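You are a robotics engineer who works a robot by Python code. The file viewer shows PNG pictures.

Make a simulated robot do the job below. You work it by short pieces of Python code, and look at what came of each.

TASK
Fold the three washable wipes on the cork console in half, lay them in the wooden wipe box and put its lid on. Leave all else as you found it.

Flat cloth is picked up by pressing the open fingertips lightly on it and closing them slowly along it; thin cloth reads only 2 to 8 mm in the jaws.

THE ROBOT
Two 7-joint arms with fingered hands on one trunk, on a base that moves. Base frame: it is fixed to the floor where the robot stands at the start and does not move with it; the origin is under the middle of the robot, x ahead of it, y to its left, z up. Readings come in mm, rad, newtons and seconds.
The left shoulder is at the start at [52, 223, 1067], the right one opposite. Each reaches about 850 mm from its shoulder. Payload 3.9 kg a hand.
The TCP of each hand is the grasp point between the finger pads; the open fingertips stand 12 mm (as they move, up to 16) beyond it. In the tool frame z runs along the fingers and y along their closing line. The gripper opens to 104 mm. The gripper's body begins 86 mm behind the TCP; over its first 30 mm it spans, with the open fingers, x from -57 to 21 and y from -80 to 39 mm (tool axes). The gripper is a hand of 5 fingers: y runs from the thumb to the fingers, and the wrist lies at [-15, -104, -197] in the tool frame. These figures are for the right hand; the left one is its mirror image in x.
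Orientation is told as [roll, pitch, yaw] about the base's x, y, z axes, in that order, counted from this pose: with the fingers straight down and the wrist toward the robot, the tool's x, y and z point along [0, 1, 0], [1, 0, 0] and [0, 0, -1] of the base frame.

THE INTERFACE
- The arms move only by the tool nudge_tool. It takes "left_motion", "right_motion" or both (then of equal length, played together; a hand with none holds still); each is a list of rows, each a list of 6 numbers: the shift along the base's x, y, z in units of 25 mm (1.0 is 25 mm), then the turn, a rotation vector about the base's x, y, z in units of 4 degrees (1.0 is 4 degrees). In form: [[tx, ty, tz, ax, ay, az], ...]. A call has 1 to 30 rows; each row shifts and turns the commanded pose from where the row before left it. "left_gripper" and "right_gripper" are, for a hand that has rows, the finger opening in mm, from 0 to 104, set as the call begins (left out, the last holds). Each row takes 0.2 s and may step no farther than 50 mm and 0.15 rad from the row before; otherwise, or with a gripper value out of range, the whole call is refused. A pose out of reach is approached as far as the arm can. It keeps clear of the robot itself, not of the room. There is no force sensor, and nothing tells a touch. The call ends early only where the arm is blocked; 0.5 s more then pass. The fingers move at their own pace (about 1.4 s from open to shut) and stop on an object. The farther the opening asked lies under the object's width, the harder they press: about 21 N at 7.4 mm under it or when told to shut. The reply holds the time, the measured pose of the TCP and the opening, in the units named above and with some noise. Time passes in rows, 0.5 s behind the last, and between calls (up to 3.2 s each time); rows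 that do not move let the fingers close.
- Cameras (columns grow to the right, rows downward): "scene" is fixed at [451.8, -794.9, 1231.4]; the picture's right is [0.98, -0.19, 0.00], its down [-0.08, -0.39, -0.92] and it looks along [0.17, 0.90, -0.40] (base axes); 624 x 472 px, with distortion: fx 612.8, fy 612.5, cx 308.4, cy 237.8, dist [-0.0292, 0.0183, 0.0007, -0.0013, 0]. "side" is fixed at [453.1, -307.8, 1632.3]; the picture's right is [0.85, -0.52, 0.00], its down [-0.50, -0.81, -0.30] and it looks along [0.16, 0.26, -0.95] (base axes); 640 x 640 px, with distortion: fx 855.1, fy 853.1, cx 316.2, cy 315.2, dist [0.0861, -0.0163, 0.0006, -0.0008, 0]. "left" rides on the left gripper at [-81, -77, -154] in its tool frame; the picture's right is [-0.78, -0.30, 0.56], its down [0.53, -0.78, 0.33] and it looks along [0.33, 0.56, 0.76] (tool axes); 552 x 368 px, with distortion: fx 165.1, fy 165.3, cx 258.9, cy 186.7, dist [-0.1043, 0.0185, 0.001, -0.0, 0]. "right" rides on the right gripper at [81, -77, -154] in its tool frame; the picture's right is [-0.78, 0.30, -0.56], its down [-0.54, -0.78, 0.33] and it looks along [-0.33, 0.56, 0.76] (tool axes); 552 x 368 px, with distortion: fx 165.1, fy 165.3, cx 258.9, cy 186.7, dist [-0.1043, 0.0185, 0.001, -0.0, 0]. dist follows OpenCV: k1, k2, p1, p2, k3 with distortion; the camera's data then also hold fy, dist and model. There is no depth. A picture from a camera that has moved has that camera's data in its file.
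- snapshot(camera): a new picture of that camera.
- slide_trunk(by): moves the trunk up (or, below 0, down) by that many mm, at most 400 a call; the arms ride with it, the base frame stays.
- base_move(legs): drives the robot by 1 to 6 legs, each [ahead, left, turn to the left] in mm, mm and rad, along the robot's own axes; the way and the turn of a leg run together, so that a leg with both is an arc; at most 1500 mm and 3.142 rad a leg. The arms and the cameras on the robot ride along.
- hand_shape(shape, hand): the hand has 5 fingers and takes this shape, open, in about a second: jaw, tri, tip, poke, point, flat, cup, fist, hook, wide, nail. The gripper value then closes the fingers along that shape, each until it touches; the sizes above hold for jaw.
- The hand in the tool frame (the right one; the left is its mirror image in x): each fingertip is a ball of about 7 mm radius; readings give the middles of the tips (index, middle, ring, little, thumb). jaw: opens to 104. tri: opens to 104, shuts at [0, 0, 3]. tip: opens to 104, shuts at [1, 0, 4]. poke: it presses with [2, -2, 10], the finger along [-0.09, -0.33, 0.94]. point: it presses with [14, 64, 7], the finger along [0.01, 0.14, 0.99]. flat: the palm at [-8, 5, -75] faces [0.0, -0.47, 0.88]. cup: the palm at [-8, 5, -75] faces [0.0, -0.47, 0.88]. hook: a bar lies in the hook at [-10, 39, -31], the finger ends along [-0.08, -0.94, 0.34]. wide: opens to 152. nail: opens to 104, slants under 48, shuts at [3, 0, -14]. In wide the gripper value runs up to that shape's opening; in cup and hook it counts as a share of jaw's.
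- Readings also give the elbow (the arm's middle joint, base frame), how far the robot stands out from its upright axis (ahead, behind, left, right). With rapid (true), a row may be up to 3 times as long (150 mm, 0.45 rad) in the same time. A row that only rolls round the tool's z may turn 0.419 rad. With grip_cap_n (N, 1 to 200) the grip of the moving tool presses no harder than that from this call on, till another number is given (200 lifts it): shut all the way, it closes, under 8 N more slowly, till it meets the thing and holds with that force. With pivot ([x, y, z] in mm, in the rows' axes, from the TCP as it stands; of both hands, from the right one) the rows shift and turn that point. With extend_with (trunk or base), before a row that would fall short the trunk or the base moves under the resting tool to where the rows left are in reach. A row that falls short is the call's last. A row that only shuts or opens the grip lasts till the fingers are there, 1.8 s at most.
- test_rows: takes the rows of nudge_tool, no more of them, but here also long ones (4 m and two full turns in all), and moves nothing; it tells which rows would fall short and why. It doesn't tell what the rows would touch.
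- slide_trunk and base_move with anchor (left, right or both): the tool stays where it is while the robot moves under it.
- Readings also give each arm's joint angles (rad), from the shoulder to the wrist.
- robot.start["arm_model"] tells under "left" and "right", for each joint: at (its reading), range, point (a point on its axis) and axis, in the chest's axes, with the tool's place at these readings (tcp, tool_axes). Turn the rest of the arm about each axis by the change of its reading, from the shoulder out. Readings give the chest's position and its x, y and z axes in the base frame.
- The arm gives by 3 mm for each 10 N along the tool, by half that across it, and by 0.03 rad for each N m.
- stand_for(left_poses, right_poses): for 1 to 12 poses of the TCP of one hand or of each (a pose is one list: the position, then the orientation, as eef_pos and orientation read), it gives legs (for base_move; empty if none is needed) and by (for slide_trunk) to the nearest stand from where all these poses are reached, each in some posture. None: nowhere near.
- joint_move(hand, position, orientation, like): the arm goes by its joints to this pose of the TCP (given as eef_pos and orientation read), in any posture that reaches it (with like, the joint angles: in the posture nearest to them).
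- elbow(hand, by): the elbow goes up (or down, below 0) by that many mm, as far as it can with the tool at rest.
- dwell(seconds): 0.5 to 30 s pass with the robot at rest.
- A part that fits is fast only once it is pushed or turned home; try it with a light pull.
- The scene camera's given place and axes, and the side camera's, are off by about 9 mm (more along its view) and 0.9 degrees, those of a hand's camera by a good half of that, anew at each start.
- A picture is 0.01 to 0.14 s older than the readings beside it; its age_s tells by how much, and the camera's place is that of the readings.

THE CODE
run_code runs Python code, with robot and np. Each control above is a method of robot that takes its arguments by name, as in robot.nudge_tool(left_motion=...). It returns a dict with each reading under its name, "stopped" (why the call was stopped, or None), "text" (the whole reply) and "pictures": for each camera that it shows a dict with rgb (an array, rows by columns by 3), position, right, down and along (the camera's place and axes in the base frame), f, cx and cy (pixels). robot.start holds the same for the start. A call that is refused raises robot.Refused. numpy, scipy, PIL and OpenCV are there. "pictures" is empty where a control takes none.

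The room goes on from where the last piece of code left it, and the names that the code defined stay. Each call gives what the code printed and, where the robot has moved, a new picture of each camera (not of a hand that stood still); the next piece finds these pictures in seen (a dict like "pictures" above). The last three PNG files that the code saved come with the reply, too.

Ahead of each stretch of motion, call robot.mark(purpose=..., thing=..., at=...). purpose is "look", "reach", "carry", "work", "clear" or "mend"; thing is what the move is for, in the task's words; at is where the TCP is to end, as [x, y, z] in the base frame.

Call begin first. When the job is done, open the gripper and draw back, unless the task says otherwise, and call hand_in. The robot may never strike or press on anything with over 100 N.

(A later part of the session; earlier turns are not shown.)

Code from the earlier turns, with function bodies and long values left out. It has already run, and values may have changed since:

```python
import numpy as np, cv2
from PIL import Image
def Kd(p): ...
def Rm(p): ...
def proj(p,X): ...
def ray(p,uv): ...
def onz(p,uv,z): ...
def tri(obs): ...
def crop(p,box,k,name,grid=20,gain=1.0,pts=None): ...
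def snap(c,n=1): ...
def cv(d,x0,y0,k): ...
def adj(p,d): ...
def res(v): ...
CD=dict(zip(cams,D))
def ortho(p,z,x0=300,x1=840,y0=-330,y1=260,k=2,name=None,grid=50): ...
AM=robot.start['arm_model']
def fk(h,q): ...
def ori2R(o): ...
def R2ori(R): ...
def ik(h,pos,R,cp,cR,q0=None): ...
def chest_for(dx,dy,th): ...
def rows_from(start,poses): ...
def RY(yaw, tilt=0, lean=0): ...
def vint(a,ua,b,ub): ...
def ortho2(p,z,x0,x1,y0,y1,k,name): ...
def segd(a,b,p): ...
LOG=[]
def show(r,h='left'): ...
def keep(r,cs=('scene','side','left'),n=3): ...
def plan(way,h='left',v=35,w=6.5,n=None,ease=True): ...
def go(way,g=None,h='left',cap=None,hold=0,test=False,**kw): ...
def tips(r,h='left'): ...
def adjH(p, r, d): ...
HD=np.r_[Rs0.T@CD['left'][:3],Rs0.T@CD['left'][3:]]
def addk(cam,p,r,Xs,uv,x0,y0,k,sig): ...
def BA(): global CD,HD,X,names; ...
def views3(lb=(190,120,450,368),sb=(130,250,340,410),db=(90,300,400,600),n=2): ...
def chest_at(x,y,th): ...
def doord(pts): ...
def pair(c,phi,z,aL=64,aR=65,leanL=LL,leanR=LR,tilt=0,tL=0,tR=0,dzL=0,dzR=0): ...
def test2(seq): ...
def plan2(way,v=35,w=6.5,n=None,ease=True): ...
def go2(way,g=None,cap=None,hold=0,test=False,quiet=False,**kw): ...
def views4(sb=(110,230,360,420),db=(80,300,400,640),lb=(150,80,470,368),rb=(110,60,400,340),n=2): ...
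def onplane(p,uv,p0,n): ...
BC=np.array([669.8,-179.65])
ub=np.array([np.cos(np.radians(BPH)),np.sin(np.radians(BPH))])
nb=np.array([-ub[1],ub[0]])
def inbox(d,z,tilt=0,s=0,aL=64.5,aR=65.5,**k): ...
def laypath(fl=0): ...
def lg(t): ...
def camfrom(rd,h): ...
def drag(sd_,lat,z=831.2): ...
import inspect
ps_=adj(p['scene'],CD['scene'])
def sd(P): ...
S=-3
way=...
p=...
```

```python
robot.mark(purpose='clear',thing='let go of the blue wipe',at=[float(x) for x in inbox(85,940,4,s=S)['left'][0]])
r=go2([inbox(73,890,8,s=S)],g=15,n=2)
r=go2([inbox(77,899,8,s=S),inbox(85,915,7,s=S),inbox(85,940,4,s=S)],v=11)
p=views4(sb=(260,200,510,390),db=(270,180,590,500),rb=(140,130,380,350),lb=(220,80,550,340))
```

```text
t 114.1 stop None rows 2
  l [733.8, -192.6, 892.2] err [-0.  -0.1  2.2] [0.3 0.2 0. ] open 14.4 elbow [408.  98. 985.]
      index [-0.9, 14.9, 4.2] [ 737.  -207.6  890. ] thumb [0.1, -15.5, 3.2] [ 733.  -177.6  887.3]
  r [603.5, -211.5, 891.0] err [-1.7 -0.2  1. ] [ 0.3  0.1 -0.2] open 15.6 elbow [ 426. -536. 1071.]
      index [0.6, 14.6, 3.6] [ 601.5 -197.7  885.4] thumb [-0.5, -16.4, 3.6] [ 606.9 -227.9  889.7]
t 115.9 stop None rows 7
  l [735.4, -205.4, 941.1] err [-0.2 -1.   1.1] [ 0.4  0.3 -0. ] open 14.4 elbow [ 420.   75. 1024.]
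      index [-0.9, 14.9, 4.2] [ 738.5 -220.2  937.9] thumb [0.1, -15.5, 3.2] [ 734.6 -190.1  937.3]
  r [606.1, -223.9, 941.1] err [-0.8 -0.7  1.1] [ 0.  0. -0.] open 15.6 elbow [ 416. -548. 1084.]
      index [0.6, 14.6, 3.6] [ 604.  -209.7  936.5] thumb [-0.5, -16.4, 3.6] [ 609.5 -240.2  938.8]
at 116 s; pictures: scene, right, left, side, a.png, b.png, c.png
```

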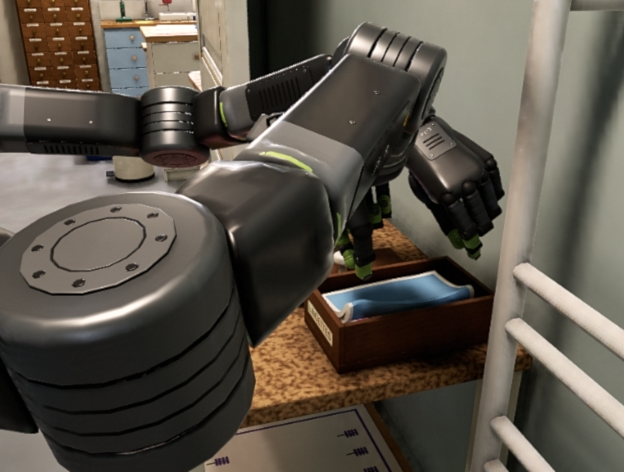

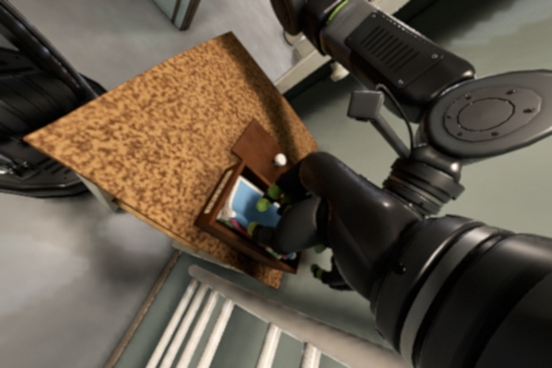

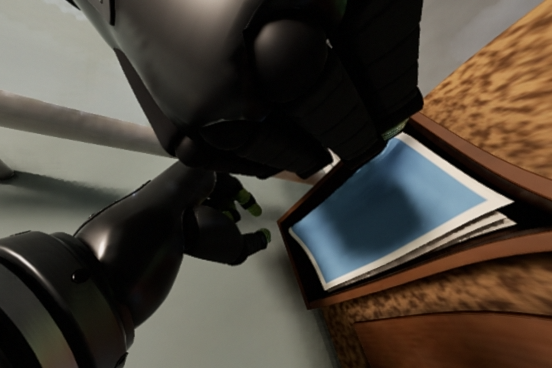

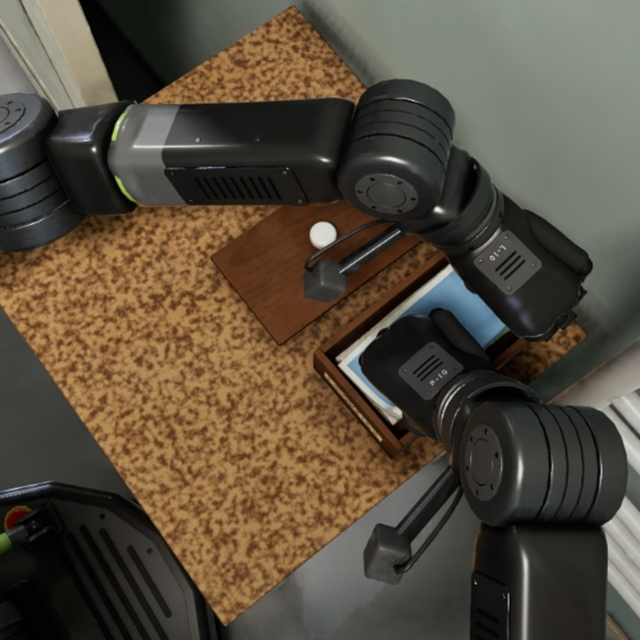

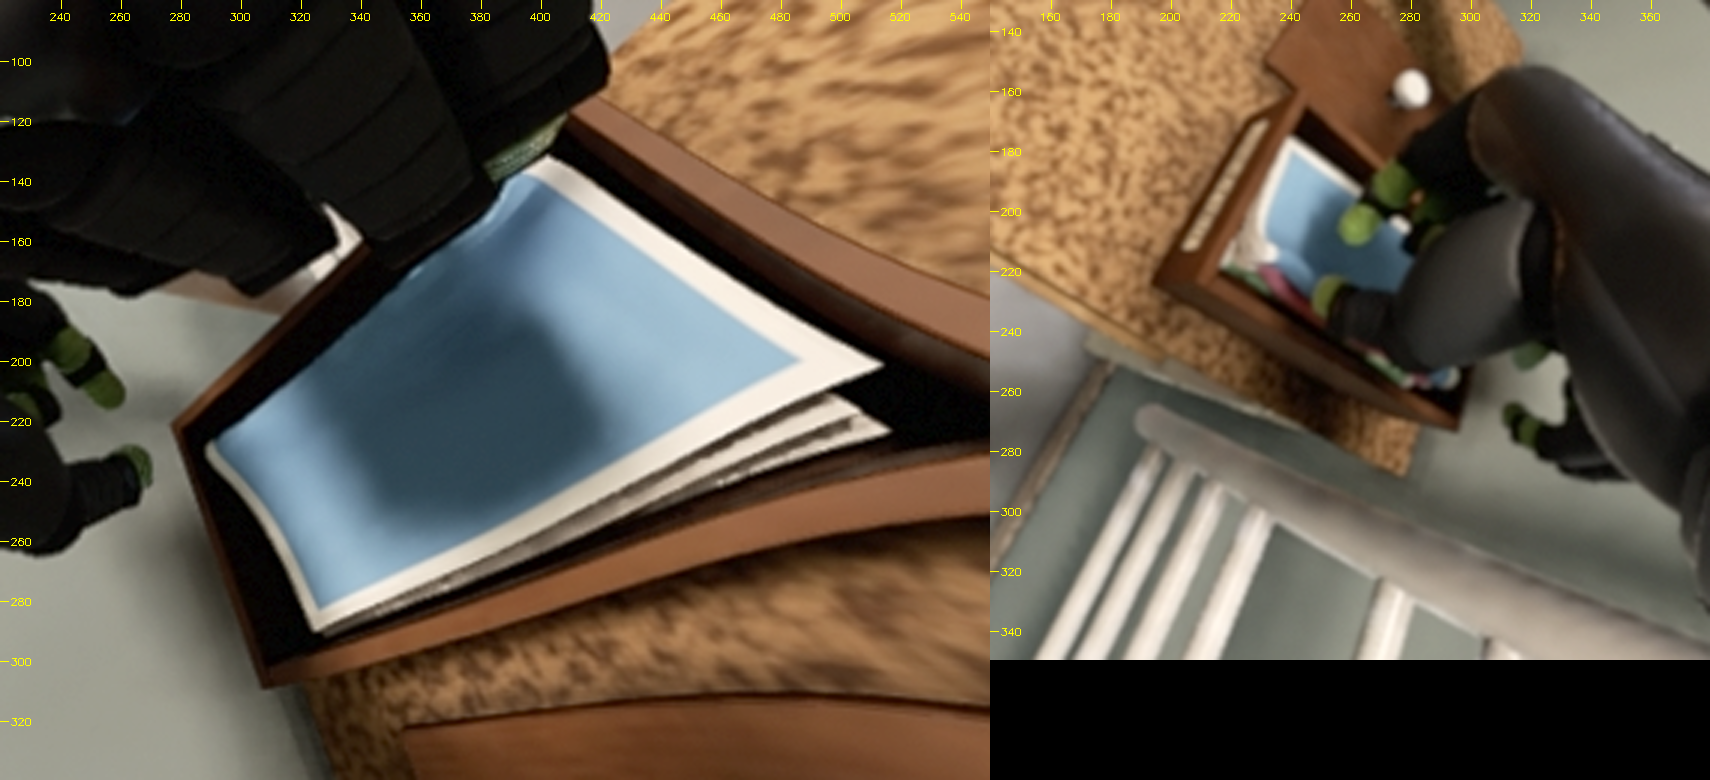

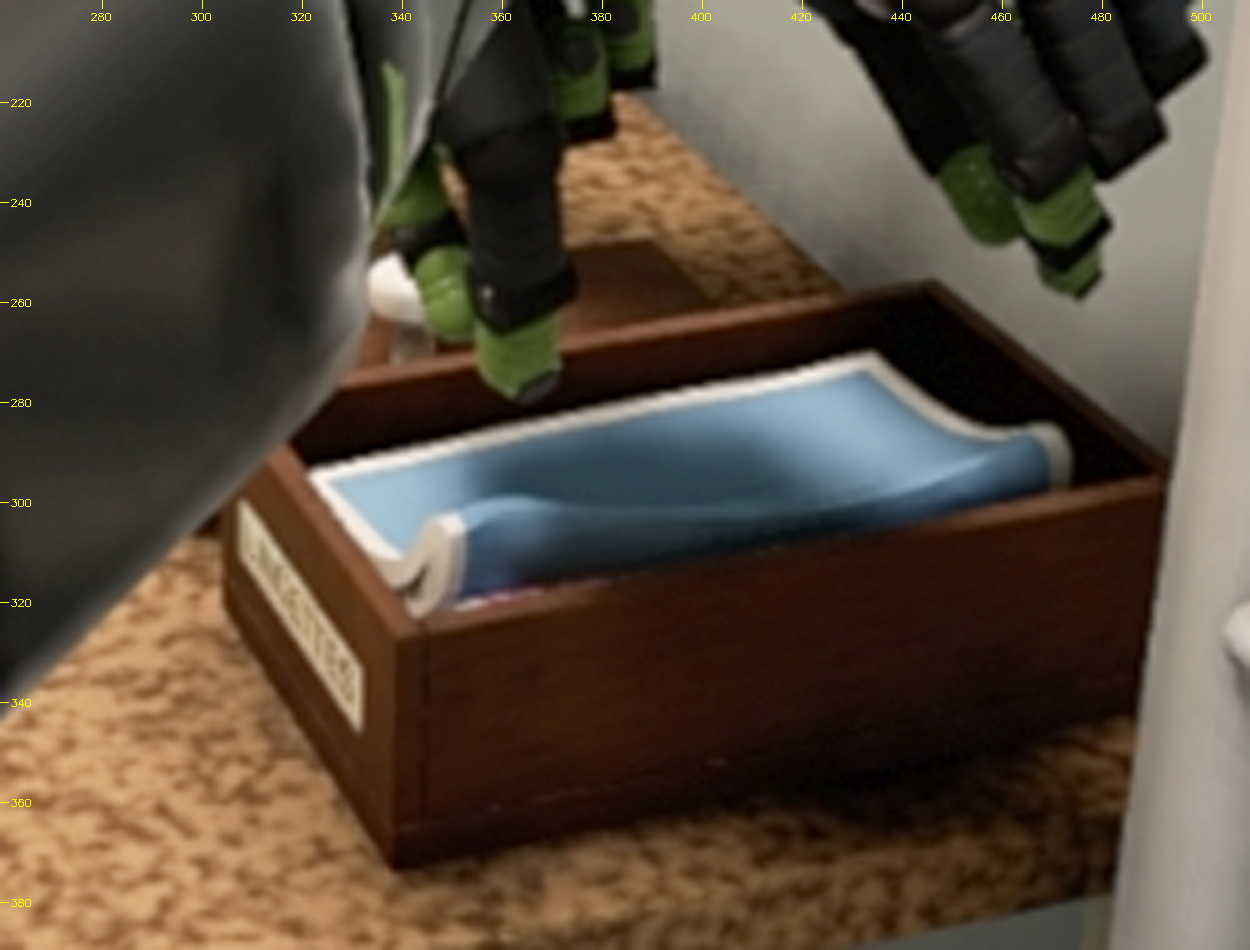

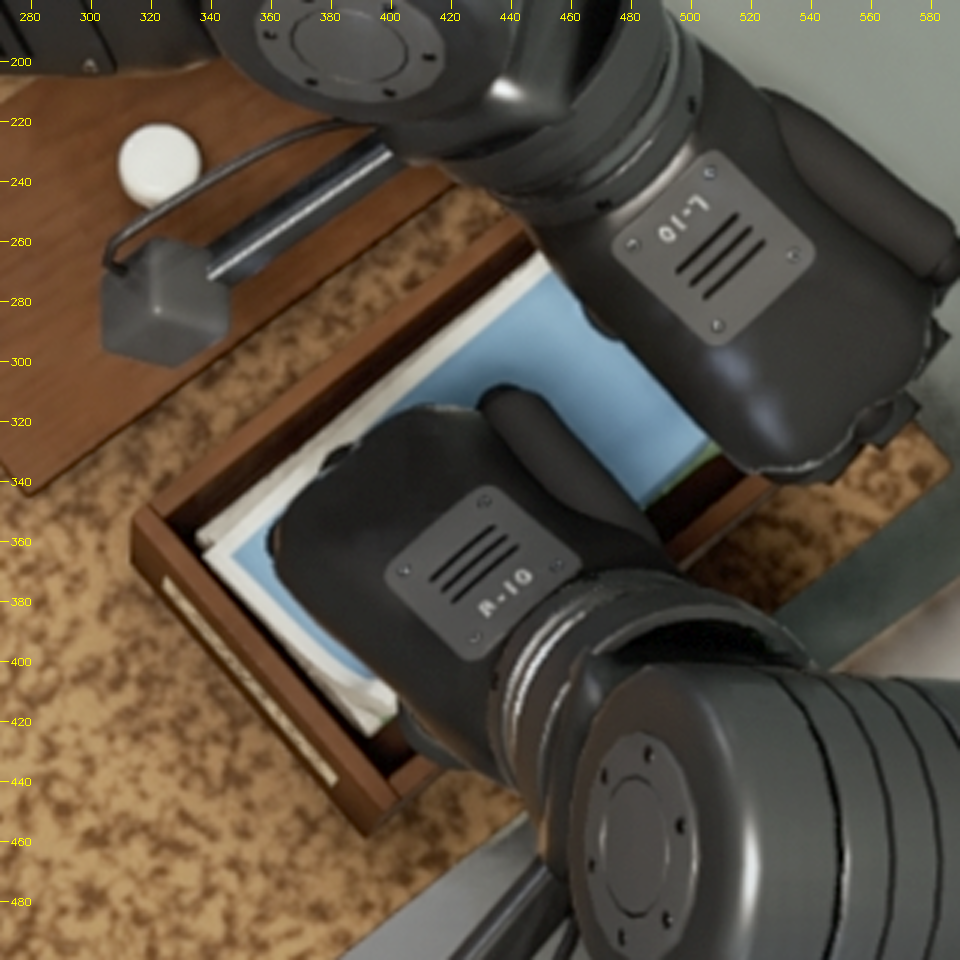

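```python
KC=np.array([636.8,-35.2])
way=[{'left':(np.array([700,-135,945.]),RY(-83,1,15)),'right':(np.array([530,-205,952.]),RY(97,1,-9))},
     {'left':(np.r_[KC,903],RY(-83.5,0,0)),'right':(np.array([425,-170,955.]),RY(96,0,-9))}]
go2(way,v=26,test=True)
print({k:r[k] for k in r if 'chest' in k or 'joint' in k})
```

```text
11 every row is in reach
{'left_joint angles': [1.541, 0.115, -0.988, 1.025, 1.286, -1.14, -0.848], 'right_joint angles': [1.758, 0.55, -1.386, 1.466, 1.878, -1.262, -0.817], "left joints allow a turn about the tool's z of": [0.524, -1.047], "right joints allow a turn about the tool's z of": [3.142, -1.396], 'chest position': [72.9, -187.8, 1072.9], 'chest axes': [[0.9878, 0.0503, -0.1476], [-0.0507, 0.9987, 0.0008], [0.1474, 0.0067, 0.9891]]}
at 116 s; pictures: scene, side
```

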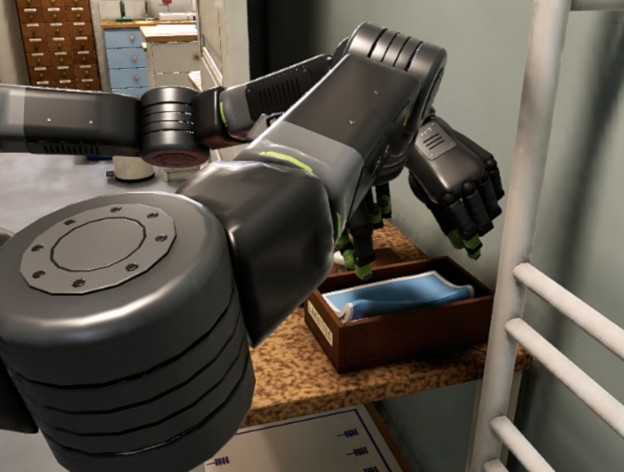

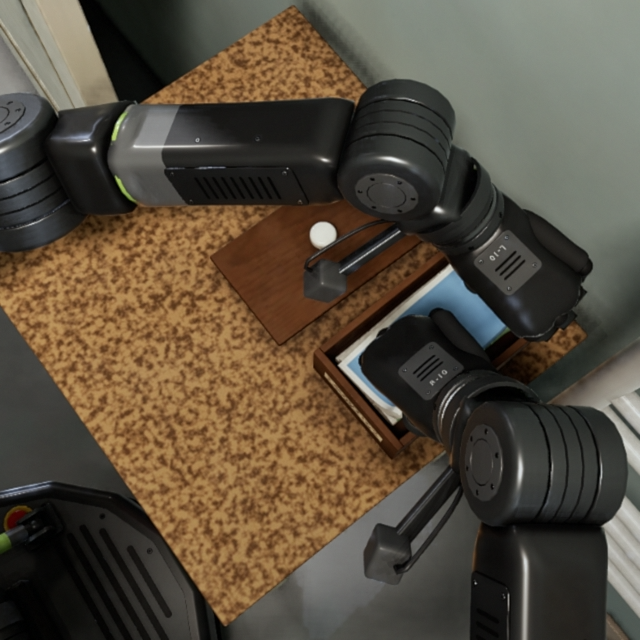

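```python
cp=np.array(r['chest position']); cR=np.array(r['chest axes']).T
q=np.array(r['left_joint angles'])
for yaw in (-83.5,-70,-60):
  for lean in (0,):
    for P in ([636.8,-35.2,903],[636.8,-35.2,858],[669.8,-179.6,930],[669.8,-179.6,910]):
        q1,e,pts=ik('left',P,RY(yaw,0,lean),cp,cR,q)
        print(yaw,lean,P,round(e,1),q1.round(2),'elbow',pts[3].round(),'wrist',pts[5].round(),doord(pts))
print(AM['left']['range'])
```

```text
-83.5 0 [636.8, -35.2, 903] 0.0 [ 1.43  0.48 -0.89  1.2   1.62 -1.55 -0.86] elbow [382. 189. 995.] wrist [ 640.   70. 1100.] (127, 103)
-83.5 0 [636.8, -35.2, 858] 0.0 [ 1.35  0.48 -0.91  1.21  1.6  -1.49 -0.91] elbow [374. 191. 973.] wrist [ 640.   70. 1055.] (127, 104)
-83.5 0 [669.8, -179.6, 930] 0.0 [ 1.57  0.09 -0.93  0.88  1.51 -1.49 -0.8 ] elbow [ 424.   70. 1031.] wrist [ 673.  -74. 1127.] (234, 193)
-83.5 0 [669.8, -179.6, 910] 0.0 [ 1.53  0.1  -0.94  0.89  1.5  -1.46 -0.82] elbow [ 422.   72. 1019.] wrist [ 673.  -74. 1107.] (230, 192)
-70 0 [636.8, -35.2, 903] 0.0 [ 1.4   0.54 -0.91  1.35  1.54 -1.44 -0.59] elbow [370. 208. 990.] wrist [ 615.   68. 1100.] (118, 100)
-70 0 [636.8, -35.2, 858] 0.0 [ 1.32  0.55 -0.93  1.35  1.51 -1.37 -0.63] elbow [362. 209. 968.] wrist [ 615.   68. 1055.] (119, 101)
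-70 0 [669.8, -179.6, 930] 0.0 [ 1.54  0.16 -0.97  1.06  1.42 -1.39 -0.49] elbow [ 420.   92. 1020.] wrist [ 648.  -76. 1127.] (211, 176)
-70 0 [669.8, -179.6, 910] 0.0 [ 1.5   0.17 -0.98  1.07  1.4  -1.36 -0.5 ] elbow [ 418.   94. 1009.] wrist [ 648.  -76. 1107.] (207, 175)
-60 0 [636.8, -35.2, 903] 0.0 [ 1.39  0.58 -0.92  1.44  1.45 -1.38 -0.37] elbow [363. 217. 987.] wrist [ 598.   63. 1100.] (115, 102)
-60 0 [636.8, -35.2, 858] 0.0 [ 1.3   0.58 -0.93  1.45  1.41 -1.3  -0.41] elbow [354. 219. 965.] wrist [ 598.   63. 1055.] (117, 104)
-60 0 [669.8, -179.6, 930] 0.0 [ 1.52  0.19 -0.98  1.17  1.31 -1.35 -0.26] elbow [ 417.  102. 1015.] wrist [ 631.  -82. 1127.] (200, 168)
-60 0 [669.8, -179.6, 910] 0.0 [ 1.48  0.2  -0.99  1.18  1.3  -1.33 -0.26] elbow [ 415.  104. 1003.] wrist [ 631.  -82. 1107.] (197, 168)
[[-1.15192, 2.96706], [-0.40143, 2.56563], [-2.56563, 2.56563], [0.03491, 2.51327], [-2.86234, 2.86234], [-2.00713, 2.00713], [-3.00197, 3.00197]]
at 116 s; pictures: none, as the robot has not moved
```

```python
for x in LOG:
    try:
        c_p=np.array(x['chest position']); c_R=np.array(x['chest axes']).T
        pts=(c_R@fk('left',np.array(x['left_joint angles']))[2].T).T+c_p
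        print(x['time'],np.round(x['left_eef_pos']),np.degrees(x['left_orientation']).round(),'elb',np.round(x['left_elbow']),'wr',pts[5].round(),doord(pts),c_p.round())
    except Exception as e: print('x',e)
```

```text
2.7 [ 526. -316.  994.] [  0.   0. -11.] elb [ 452.  -23. 1025.] wr [ 427. -278. 1193.] (326, 276) [  44. -249. 1073.]
6.6 [ 464. -162.  886.] [ -0.  -0. -84.] elb [339. 198. 974.] wr [ 469.  -55. 1084.] (148, 170) [  44. -247. 1073.]
8.0 [ 466. -160.  841.] [ -0.  -0. -84.] elb [327. 203. 960.] wr [ 473.  -54. 1040.] (156, 177) [  44. -247. 1073.]
8.8 [ 468. -161.  839.] [ -0.   0. -84.] elb [328. 199. 956.] wr [ 473.  -54. 1037.] (156, 177) [  44. -247. 1073.]
9.5 [ 468. -161.  837.] [ -0.   0. -85.] elb [328. 199. 956.] wr [ 473.  -54. 1035.] (157, 177) [  44. -247. 1073.]
10.0 [ 468. -161.  834.] [ -0.   0. -84.] elb [324. 199. 957.] wr [ 473.  -54. 1033.] (157, 178) [  44. -247. 1073.]
10.7 [ 467. -161.  835.] [ -0.  -0. -84.] elb [324. 199. 957.] wr [ 473.  -54. 1032.] (157, 178) [  44. -247. 1073.]
11.5 [ 467. -161.  835.] [  0.  -0. -85.] elb [326. 201. 956.] wr [ 472.  -54. 1032.] (157, 178) [  43. -247. 1073.]
13.8 [ 468. -161.  835.] [ -0.  -0. -84.] elb [324. 199. 957.] wr [ 472.  -54. 1032.] (158, 178) [  43. -247. 1073.]
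15.7 [ 469. -161.  835.] [ -0.  -0. -84.] elb [327. 201. 955.] wr [ 472.  -53. 1032.] (157, 178) [  43. -247. 1073.]
17.4 [ 503. -159.  886.] [ 20.   0. -84.] elb [331. 202. 976.] wr [ 441.  -58. 1077.] (150, 177) [  44. -247. 1073.]
20.2 [ 505. -162.  886.] [ 20.   0. -84.] elb [357. 200. 947.] wr [ 439.  -62. 1078.] (138, 157) [  70. -190. 1073.]
20.2 [ 505. -162.  886.] [ 20.   0. -84.] elb [357. 200. 947.] wr [ 439.  -62. 1078.] (138, 157) [  70. -190. 1073.]
22.1 [ 505. -159.  885.] [ 20.   0. -84.] elb [358. 198. 946.] wr [ 439.  -61. 1078.] (138, 157) [  70. -189. 1073.]
22.1 [ 505. -159.  885.] [ 20.   0. -84.] elb [358. 198. 946.] wr [ 439.  -61. 1078.] (138, 157) [  70. -189. 1073.]
31.4 [ 505. -159.  885.] [ 20.   0. -84.] elb [359. 198. 949.] wr [ 440.  -60. 1078.] (136, 155) [  72. -188. 1073.]
31.4 [ 505. -159.  885.] [ 20.   0. -84.] elb [359. 198. 949.] wr [ 440.  -60. 1078.] (136, 155) [  72. -188. 1073.]
34.1 [ 532. -159.  842.] [ 25.   0. -85.] elb [344. 206. 925.] wr [ 452.  -58. 1030.] (149, 165) [  72. -187. 1073.]
35.1 [ 530. -156.  834.] [ 25.   0. -85.] elb [340. 206. 922.] wr [ 452.  -57. 1021.] (153, 168) [  71. -187. 1073.]
35.8 [ 531. -158.  834.] [ 25.   0. -85.] elb [339. 200. 923.] wr [ 452.  -59. 1019.] (154, 168) [  71. -187. 1072.]
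37.4 [ 531. -158.  833.] [ 25.  -0. -85.] elb [339. 200. 923.] wr [ 452.  -59. 1019.] (154, 168) [  71. -188. 1072.]
39.3 [ 532. -157.  872.] [ 25.   0. -85.] elb [351. 199. 941.] wr [ 452.  -58. 1059.] (140, 158) [  72. -187. 1073.]
40.7 [ 530. -159.  925.] [ 25.   0. -85.] elb [368. 193. 972.] wr [ 452.  -58. 1112.] (129, 145) [  72. -187. 1073.]
45.3 [ 728. -133.  946.] [ 25.   0. -82.] elb [ 411.  117. 1015.] wr [ 643.  -37. 1132.] (183, 156) [  72. -187. 1072.]
49.1 [ 736. -188.  867.] [ 25.  -8. -82.] elb [401.  96. 964.] wr [ 648.  -68. 1037.] (206, 180) [  72. -187. 1072.]
50.2 [ 736. -188.  860.] [ 25. -12. -82.] elb [398. 101. 953.] wr [ 646.  -58. 1021.] (204, 179) [  72. -187. 1072.]
51.2 [ 737. -186.  861.] [ 25. -12. -82.] elb [400. 101. 950.] wr [ 646.  -56. 1022.] (203, 178) [  72. -187. 1072.]
53.3 [ 738. -199.  920.] [ 25.  -5. -82.] elb [ 418.   78. 1001.] wr [ 650.  -87. 1098.] (220, 187) [  72. -187. 1071.]
58.2 [505.  76. 843.] [ 25.   0. -84.] elb [183. 345. 984.] wr [ 424.  174. 1029.] (121, 108) [  71. -185. 1071.]
59.5 [506.  74. 833.] [ 25.   0. -84.] elb [180. 340. 979.] wr [ 424.  172. 1019.] (120, 110) [  70. -185. 1072.]
61.3 [506.  75. 834.] [ 25.   0. -84.] elb [180. 340. 979.] wr [ 423.  172. 1020.] (120, 110) [  70. -186. 1072.]
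64.1 [507.  69. 931.] [ 25.   0. -84.] elb [211. 338. 996.] wr [ 426.  167. 1117.] (151, 112) [  71. -185. 1071.]
71.0 [ 730. -134.  949.] [ 25.   0. -82.] elb [ 412.  118. 1023.] wr [ 644.  -39. 1137.] (186, 157) [  71. -187. 1074.]
75.0 [ 738. -190.  875.] [ 25.  -8. -82.] elb [410.  95. 974.] wr [ 650.  -72. 1047.] (207, 179) [  73. -188. 1072.]
76.5 [ 738. -189.  877.] [ 25.  -8. -82.] elb [408.  98. 973.] wr [ 650.  -72. 1048.] (206, 179) [  73. -188. 1072.]
79.2 [ 738. -200.  928.] [ 25.  -4. -82.] elb [ 419.   77. 1006.] wr [ 650.  -93. 1105.] (222, 187) [  73. -188. 1072.]
83.6 [609.  97. 843.] [ 30.   0. -57.] elb [242. 316. 964.] wr [ 480.  139. 1023.] (110, 101) [  70. -186. 1074.]
84.8 [609.  95. 834.] [ 30.  -1. -57.] elb [238. 312. 961.] wr [ 477.  140. 1011.] (110, 102) [  70. -187. 1074.]
86.8 [530.  87. 832.] [ 19.  -1. -57.] elb [196. 337. 987.] wr [ 427.  150. 1022.] (130, 124) [  71. -186. 1071.]
89.3 [415.  74. 832.] [  4.  -1. -57.] elb [ 127.  364. 1036.] wr [ 355.  168. 1029.] (166, 170) [  70. -186. 1071.]
90.7 [394.  52. 835.] [  1.  -1. -57.] elb [ 130.  362. 1033.] wr [ 343.  151. 1031.] (185, 188) [  70. -186. 1072.]
95.0 [490. 101. 851.] [ 25.   0. -76.] elb [ 153.  356. 1013.] wr [ 396.  185. 1037.] (132, 125) [  71. -184. 1072.]
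96.5 [493.  99. 833.] [ 25.   0. -77.] elb [ 151.  357. 1011.] wr [ 399.  186. 1019.] (125, 122) [  70. -184. 1072.]
98.3 [492.  99. 835.] [ 25.   0. -77.] elb [ 150.  356. 1009.] wr [ 399.  186. 1020.] (125, 122) [  70. -185. 1072.]
101.1 [496.  92. 930.] [ 25.   0. -77.] elb [ 177.  354. 1023.] wr [ 404.  181. 1116.] (166, 120) [  72. -184. 1072.]
108.7 [ 730. -136.  962.] [ 25.   0. -82.] elb [ 414.  118. 1031.] wr [ 642.  -42. 1149.] (188, 156) [  72. -188. 1072.]
112.6 [ 734. -194.  890.] [ 25.  -8. -82.] elb [407.  97. 978.] wr [ 646.  -75. 1061.] (203, 175) [  73. -188. 1073.]
114.1 [ 734. -193.  892.] [ 25.  -8. -82.] elb [408.  98. 985.] wr [ 645.  -73. 1063.] (201, 174) [  73. -188. 1073.]
115.9 [ 735. -205.  941.] [ 25.  -4. -82.] elb [ 420.   75. 1024.] wr [ 649.  -98. 1121.] (226, 189) [  73. -188. 1073.]
at 116 s; pictures: none, as the robot has not moved
```

```python
robot.mark(purpose='reach',thing='lid of the wipe box (its knob)',at=[636.8,-35.2,858.0])
r=go2(way,v=26)
r=robot.hand_shape(shape='tri',hand='left'); LOG.append(r)
print(r['left_fingertips'],r['left_opening'],r['left_eef_pos'],r['stopped'])
p=views4(sb=(230,150,510,390),db=(180,120,590,500),rb=(140,130,450,368),lb=(150,80,550,368))
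```

```text
t 118.8 stop None rows 11
  l [636.7, -34.0, 904.6] err [-0.1  1.2  1.6] [ 0.3  0.2 -0.2] open 14.4 elbow [381. 187. 997.]
      index [-0.9, 14.9, 4.2] [637.4 -48.9 900.3] thumb [0.1, -15.5, 3.2] [635.1 -18.6 901.5]
  r [423.7, -168.9, 954.9] err [-1.3  1.1 -0.1] [-0.1 -0.   0.3] open 15.6 elbow [ 400. -572. 1109.]
      index [0.6, 14.6, 3.6] [ 422.1 -154.4  951.2] thumb [-0.5, -16.4, 3.6] [ 426.5 -185.1  951.4]
[[-8.2, 58.1, 2.8], [8.8, 54.7, 4.0], [25.5, -7.4, -55.4], [37.0, -9.7, -61.9], [-0.1, -58.8, 2.2]] 99.7 [636.7, -34.1, 904.7] None
at 120 s; pictures: scene, right, left, side, b.png, c.png
```

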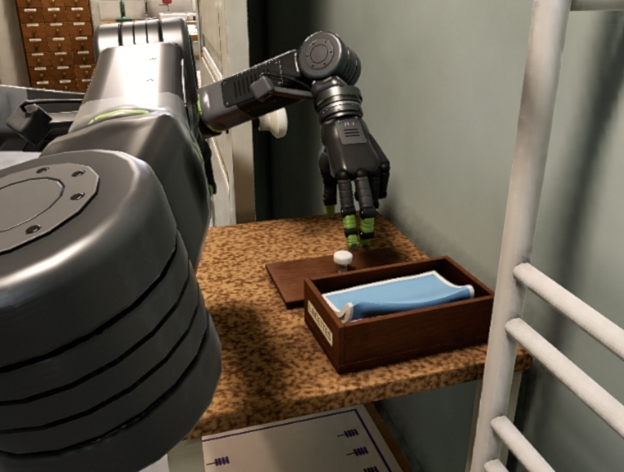

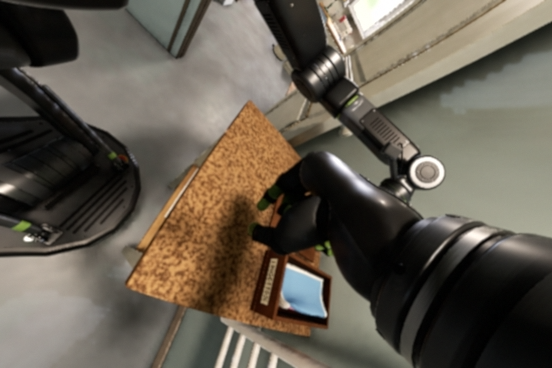

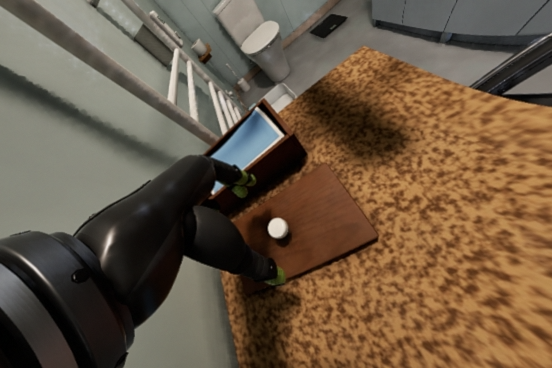

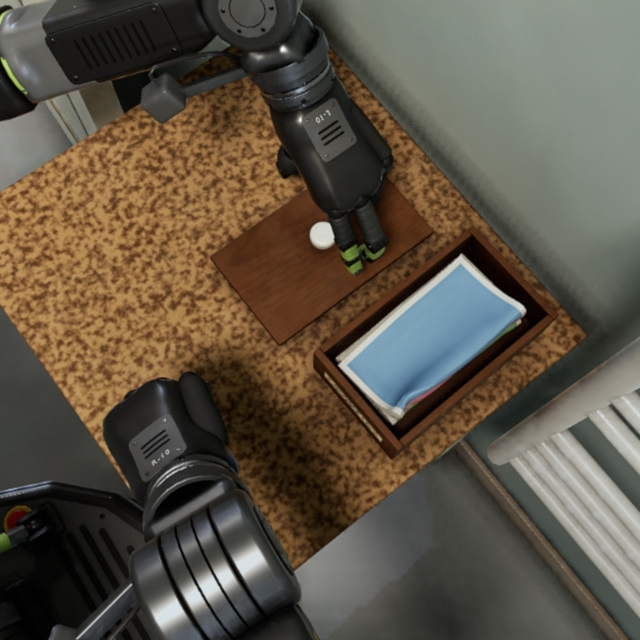

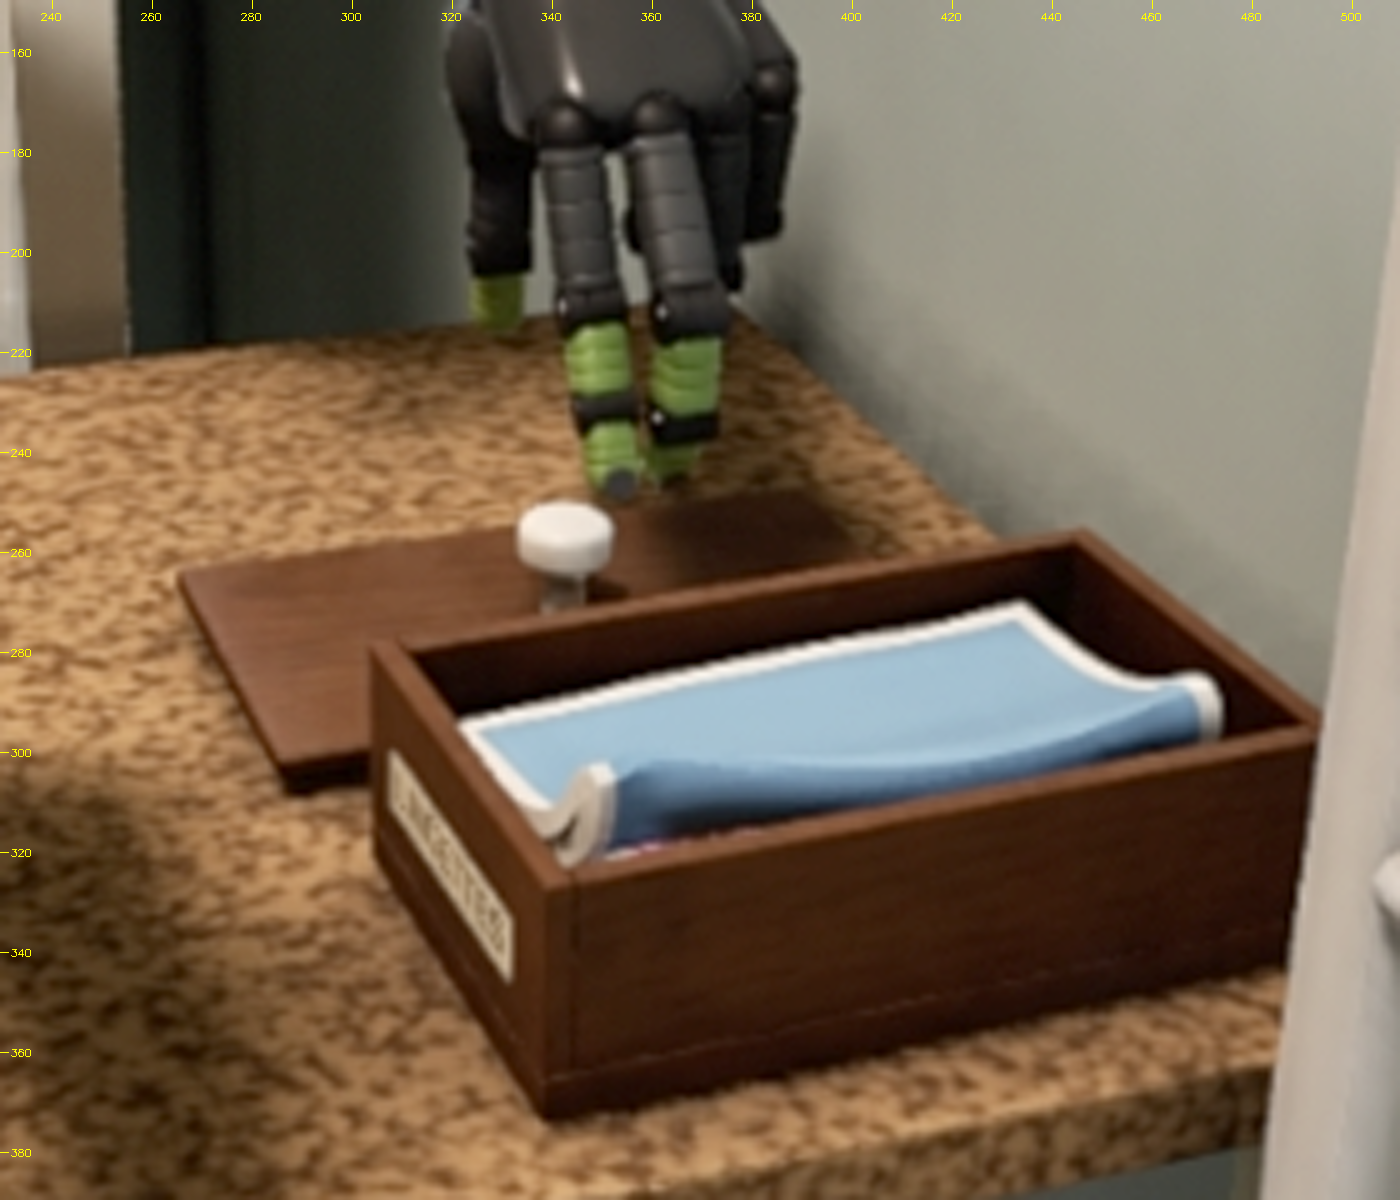

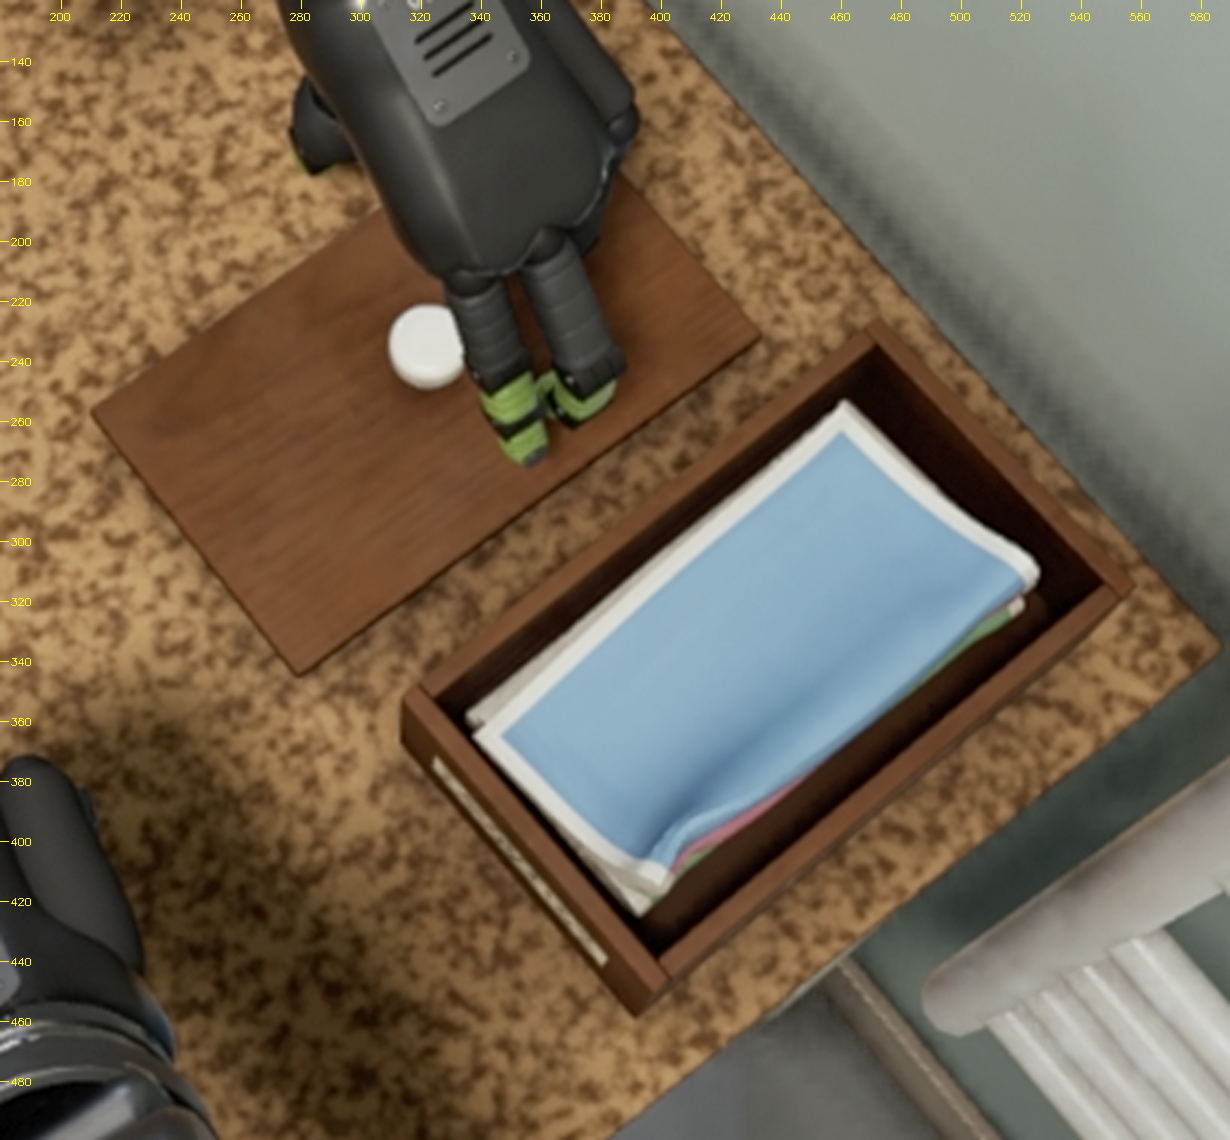

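```python
p={c:snap(c,6) for c in ('left','scene','side')}
P_pre=p
ps_=adj(p['scene'],CD['scene']); pd_=adj(p['side'],CD['side'])
for a_,b_ in [((349,302.5),(398,410.5)),((469,284.5),(523,309)),((321.5,293.5),(337.5,365)),((433.5,269.5),(461.5,253))]:
    X_,e=tri([(ps_,a_),(pd_,b_)]); print(sd(X_),e)
T=tips(r,'left'); print(T.round(1))
pl_=adjH(p['left'],r,HD)
print('tips side',proj(pd_,T[[0,1,4]]).round(1)); print('tips scene',proj(ps_,T[[0,1,4]]).round(1)); print('tips left',proj(pl_,T[[0,1,4]]).round(1))
for z in (861,856): print(z,proj(pd_,np.r_[KC,z]).round(1),proj(ps_,np.r_[KC,z]).round(1),proj(pl_,np.r_[KC,z]).round(1))
def draw(pp,box,k,name,pts=(),polys=(),gain=1.3):
    import cv2
    im=crop(pp,box,k,name,gain=gain).copy()
    f=lambda uv:tuple(int(round(v*16)) for v in ((uv[0]-box[0]+.5)*k-.5,(uv[1]-box[1]+.5)*k-.5))
    for P in pts: cv2.circle(im,f(proj(pp,np.array(P))[0]),3*16,(255,0,0),-1,cv2.LINE_AA,4)
    for poly,col in polys:
        uv=proj(pp,np.array(poly))
        for i in range(len(uv)-1): cv2.line(im,f(uv[i]),f(uv[i+1]),col,1,cv2.LINE_AA,4)
    Image.fromarray(im).save(name); return im
th=np.linspace(0,2*np.pi,41)
ring=lambda c,rr,z:np.c_[c[0]+rr*np.cos(th),c[1]+rr*np.sin(th),np.full_like(th,z)]
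pol=[(ring(KC,14,859),(255,0,0)),(ring(KC,14,852),(0,0,255))]
draw(pl_,(215,155,305,295),8,'a.png',T[[0,1,4]],pol)
draw(ps_,(310,195,390,285),10,'b.png',T[[0,1,4]],pol)
draw(pd_,(270,150,400,290),7,'c.png',T[[0,1,4]],pol);
```

```text
(-76.0, 84.1, 893.8) [array([-0.6,  0.1]), array([ 0.7, -0.3])]
(74.1, 84.7, 889.6) [array([ 0.3, -0.1]), array([-0.3,  0.1])]
(-84.6, 15.6, 870.5) [array([-2. ,  0.3]), array([ 2.4, -1.1])]
(74.5, 5.2, 871.4) [array([ 0.6, -0.2]), array([-0.8,  0.3])]
[[635.  -92.7 901.6]
 [651.5 -87.5 900.4]
 [661.4 -24.2 960.1]
 [672.6 -20.7 966.6]
 [630.1  24.3 902.9]]
tips side [[354.7 267.7]
 [366.9 254.9]
 [284.7 169.8]]
tips scene [[351.2 244.4]
 [362.7 242.6]
 [328.2 211.2]]
tips left [[250.5 177.9]
 [242.  187.4]
 [278.  276.2]]
861 [[322.7 233.9]] [[341.8 254.3]] [[276.3 225.5]]
856 [[322.6 235.9]] [[341.7 257.5]] [[278.1 226.1]]
at 120 s; pictures: a.png, b.png, c.png
```

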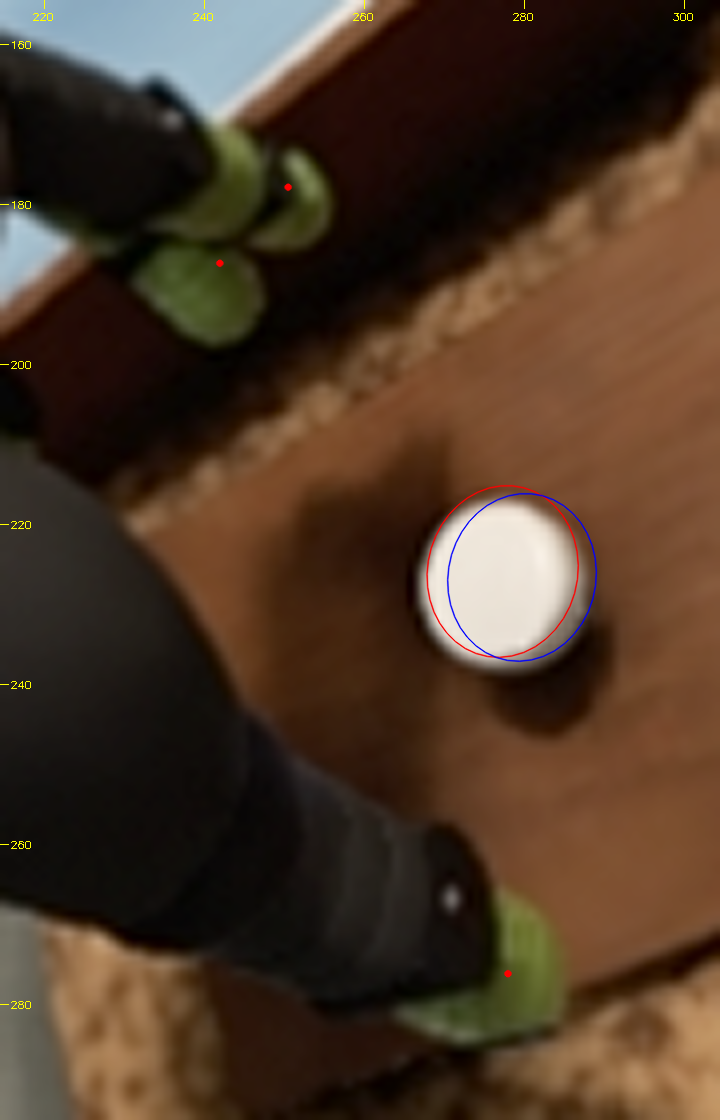

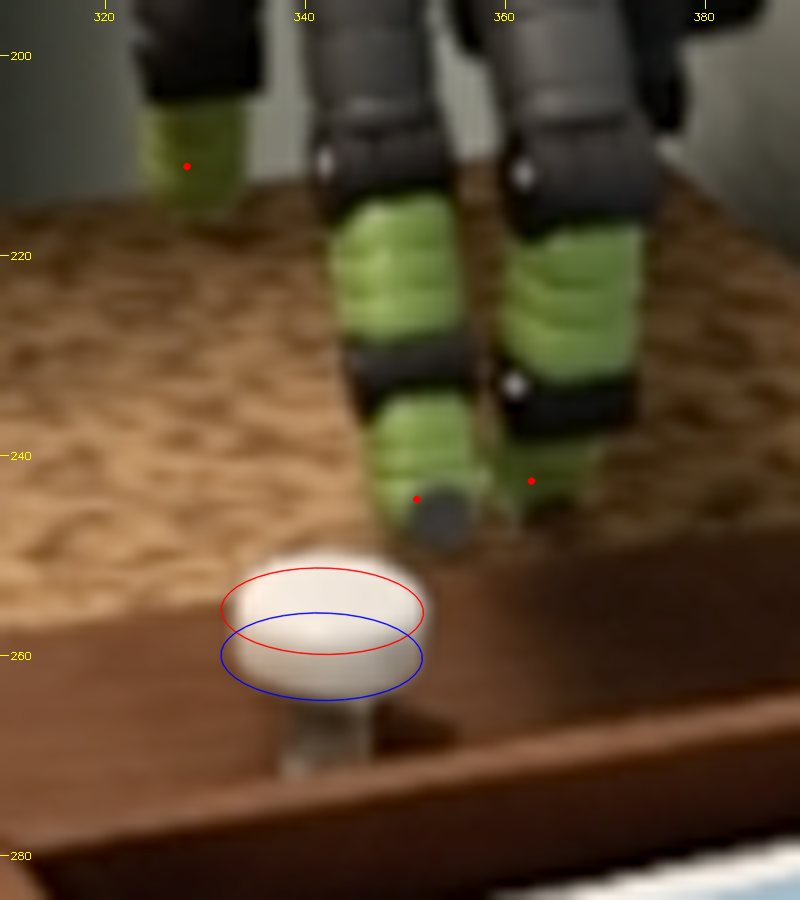

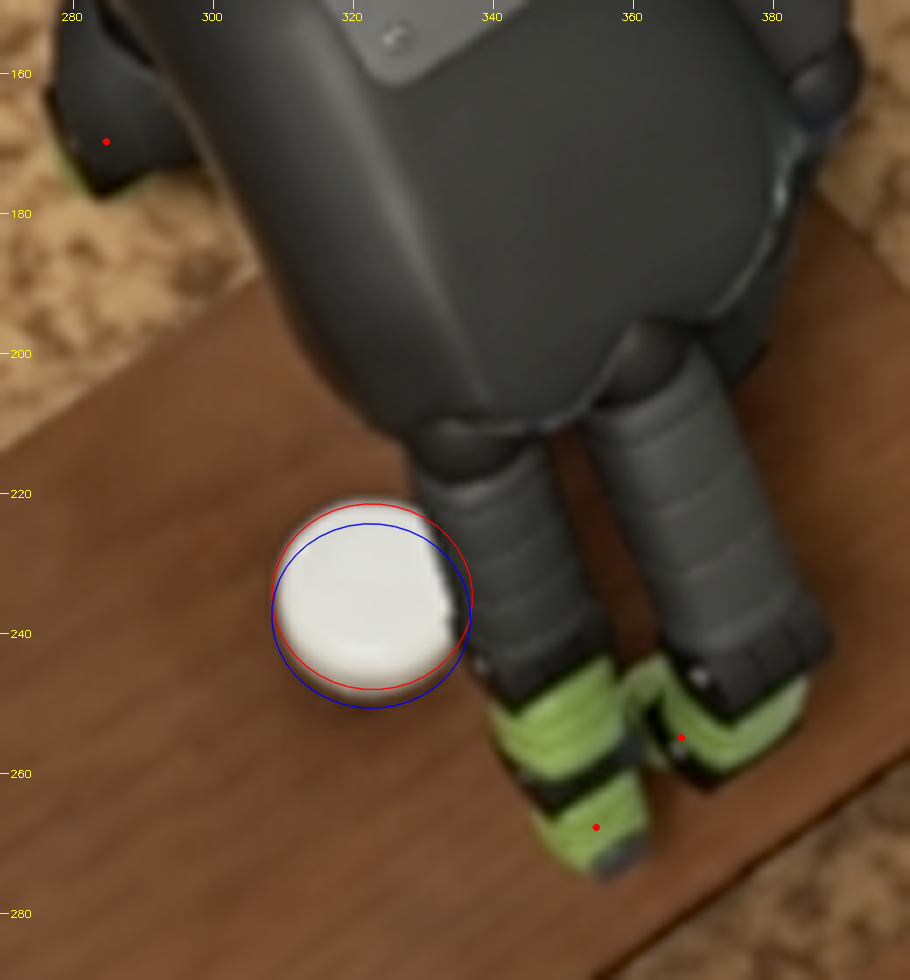

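```python
RG=RY(-83.5,0,0)
r=go([(np.array([637.2,-35.6,857.3]),RG)],g=44,v=13)
print(r['left_fingertips'])
p={c:snap(c,3) for c in ('left','scene','side')}
T=tips(r,'left'); print(T.round(1))
pl_=adjH(p['left'],r,HD); ps_=adj(p['scene'],CD['scene']); pd_=adj(p['side'],CD['side'])
draw(pl_,(215,165,315,275),8,'a.png',T[[0,1,4]],pol)
draw(ps_,(305,205,385,285),10,'b.png',T[[0,1,4]],pol);
```

```text
t 121.2 stop None pos [636.7, -36.1, 858.9] ori [ -0.1   0.3 -83.7] open 46.5 elbow [374.4, 189.7, 976.6]
   tips [[-8.5, 29.5, 2.7], [8.7, 28.8, 3.7], [25.3, -7.7, -55.6], [36.4, -9.4, -62.4], [-0.6, -33.4, 2.6]] q [1.351, 0.478, -0.902, 1.201, 1.588, -1.499, -0.913]
   err [-0.5 -0.5  1.6] [ 0.33  0.15 -0.15]
[[-8.5, 29.5, 2.7], [8.7, 28.8, 3.7], [25.3, -7.7, -55.6], [36.4, -9.4, -62.4], [-0.6, -33.4, 2.6]]
[[631.5 -66.3 856. ]
 [648.5 -63.7 855. ]
 [661.1 -26.  914.5]
 [672.  -23.1 921.3]
 [632.4  -3.  856.5]]
at 121 s; pictures: scene, left, side, a.png, b.png
```

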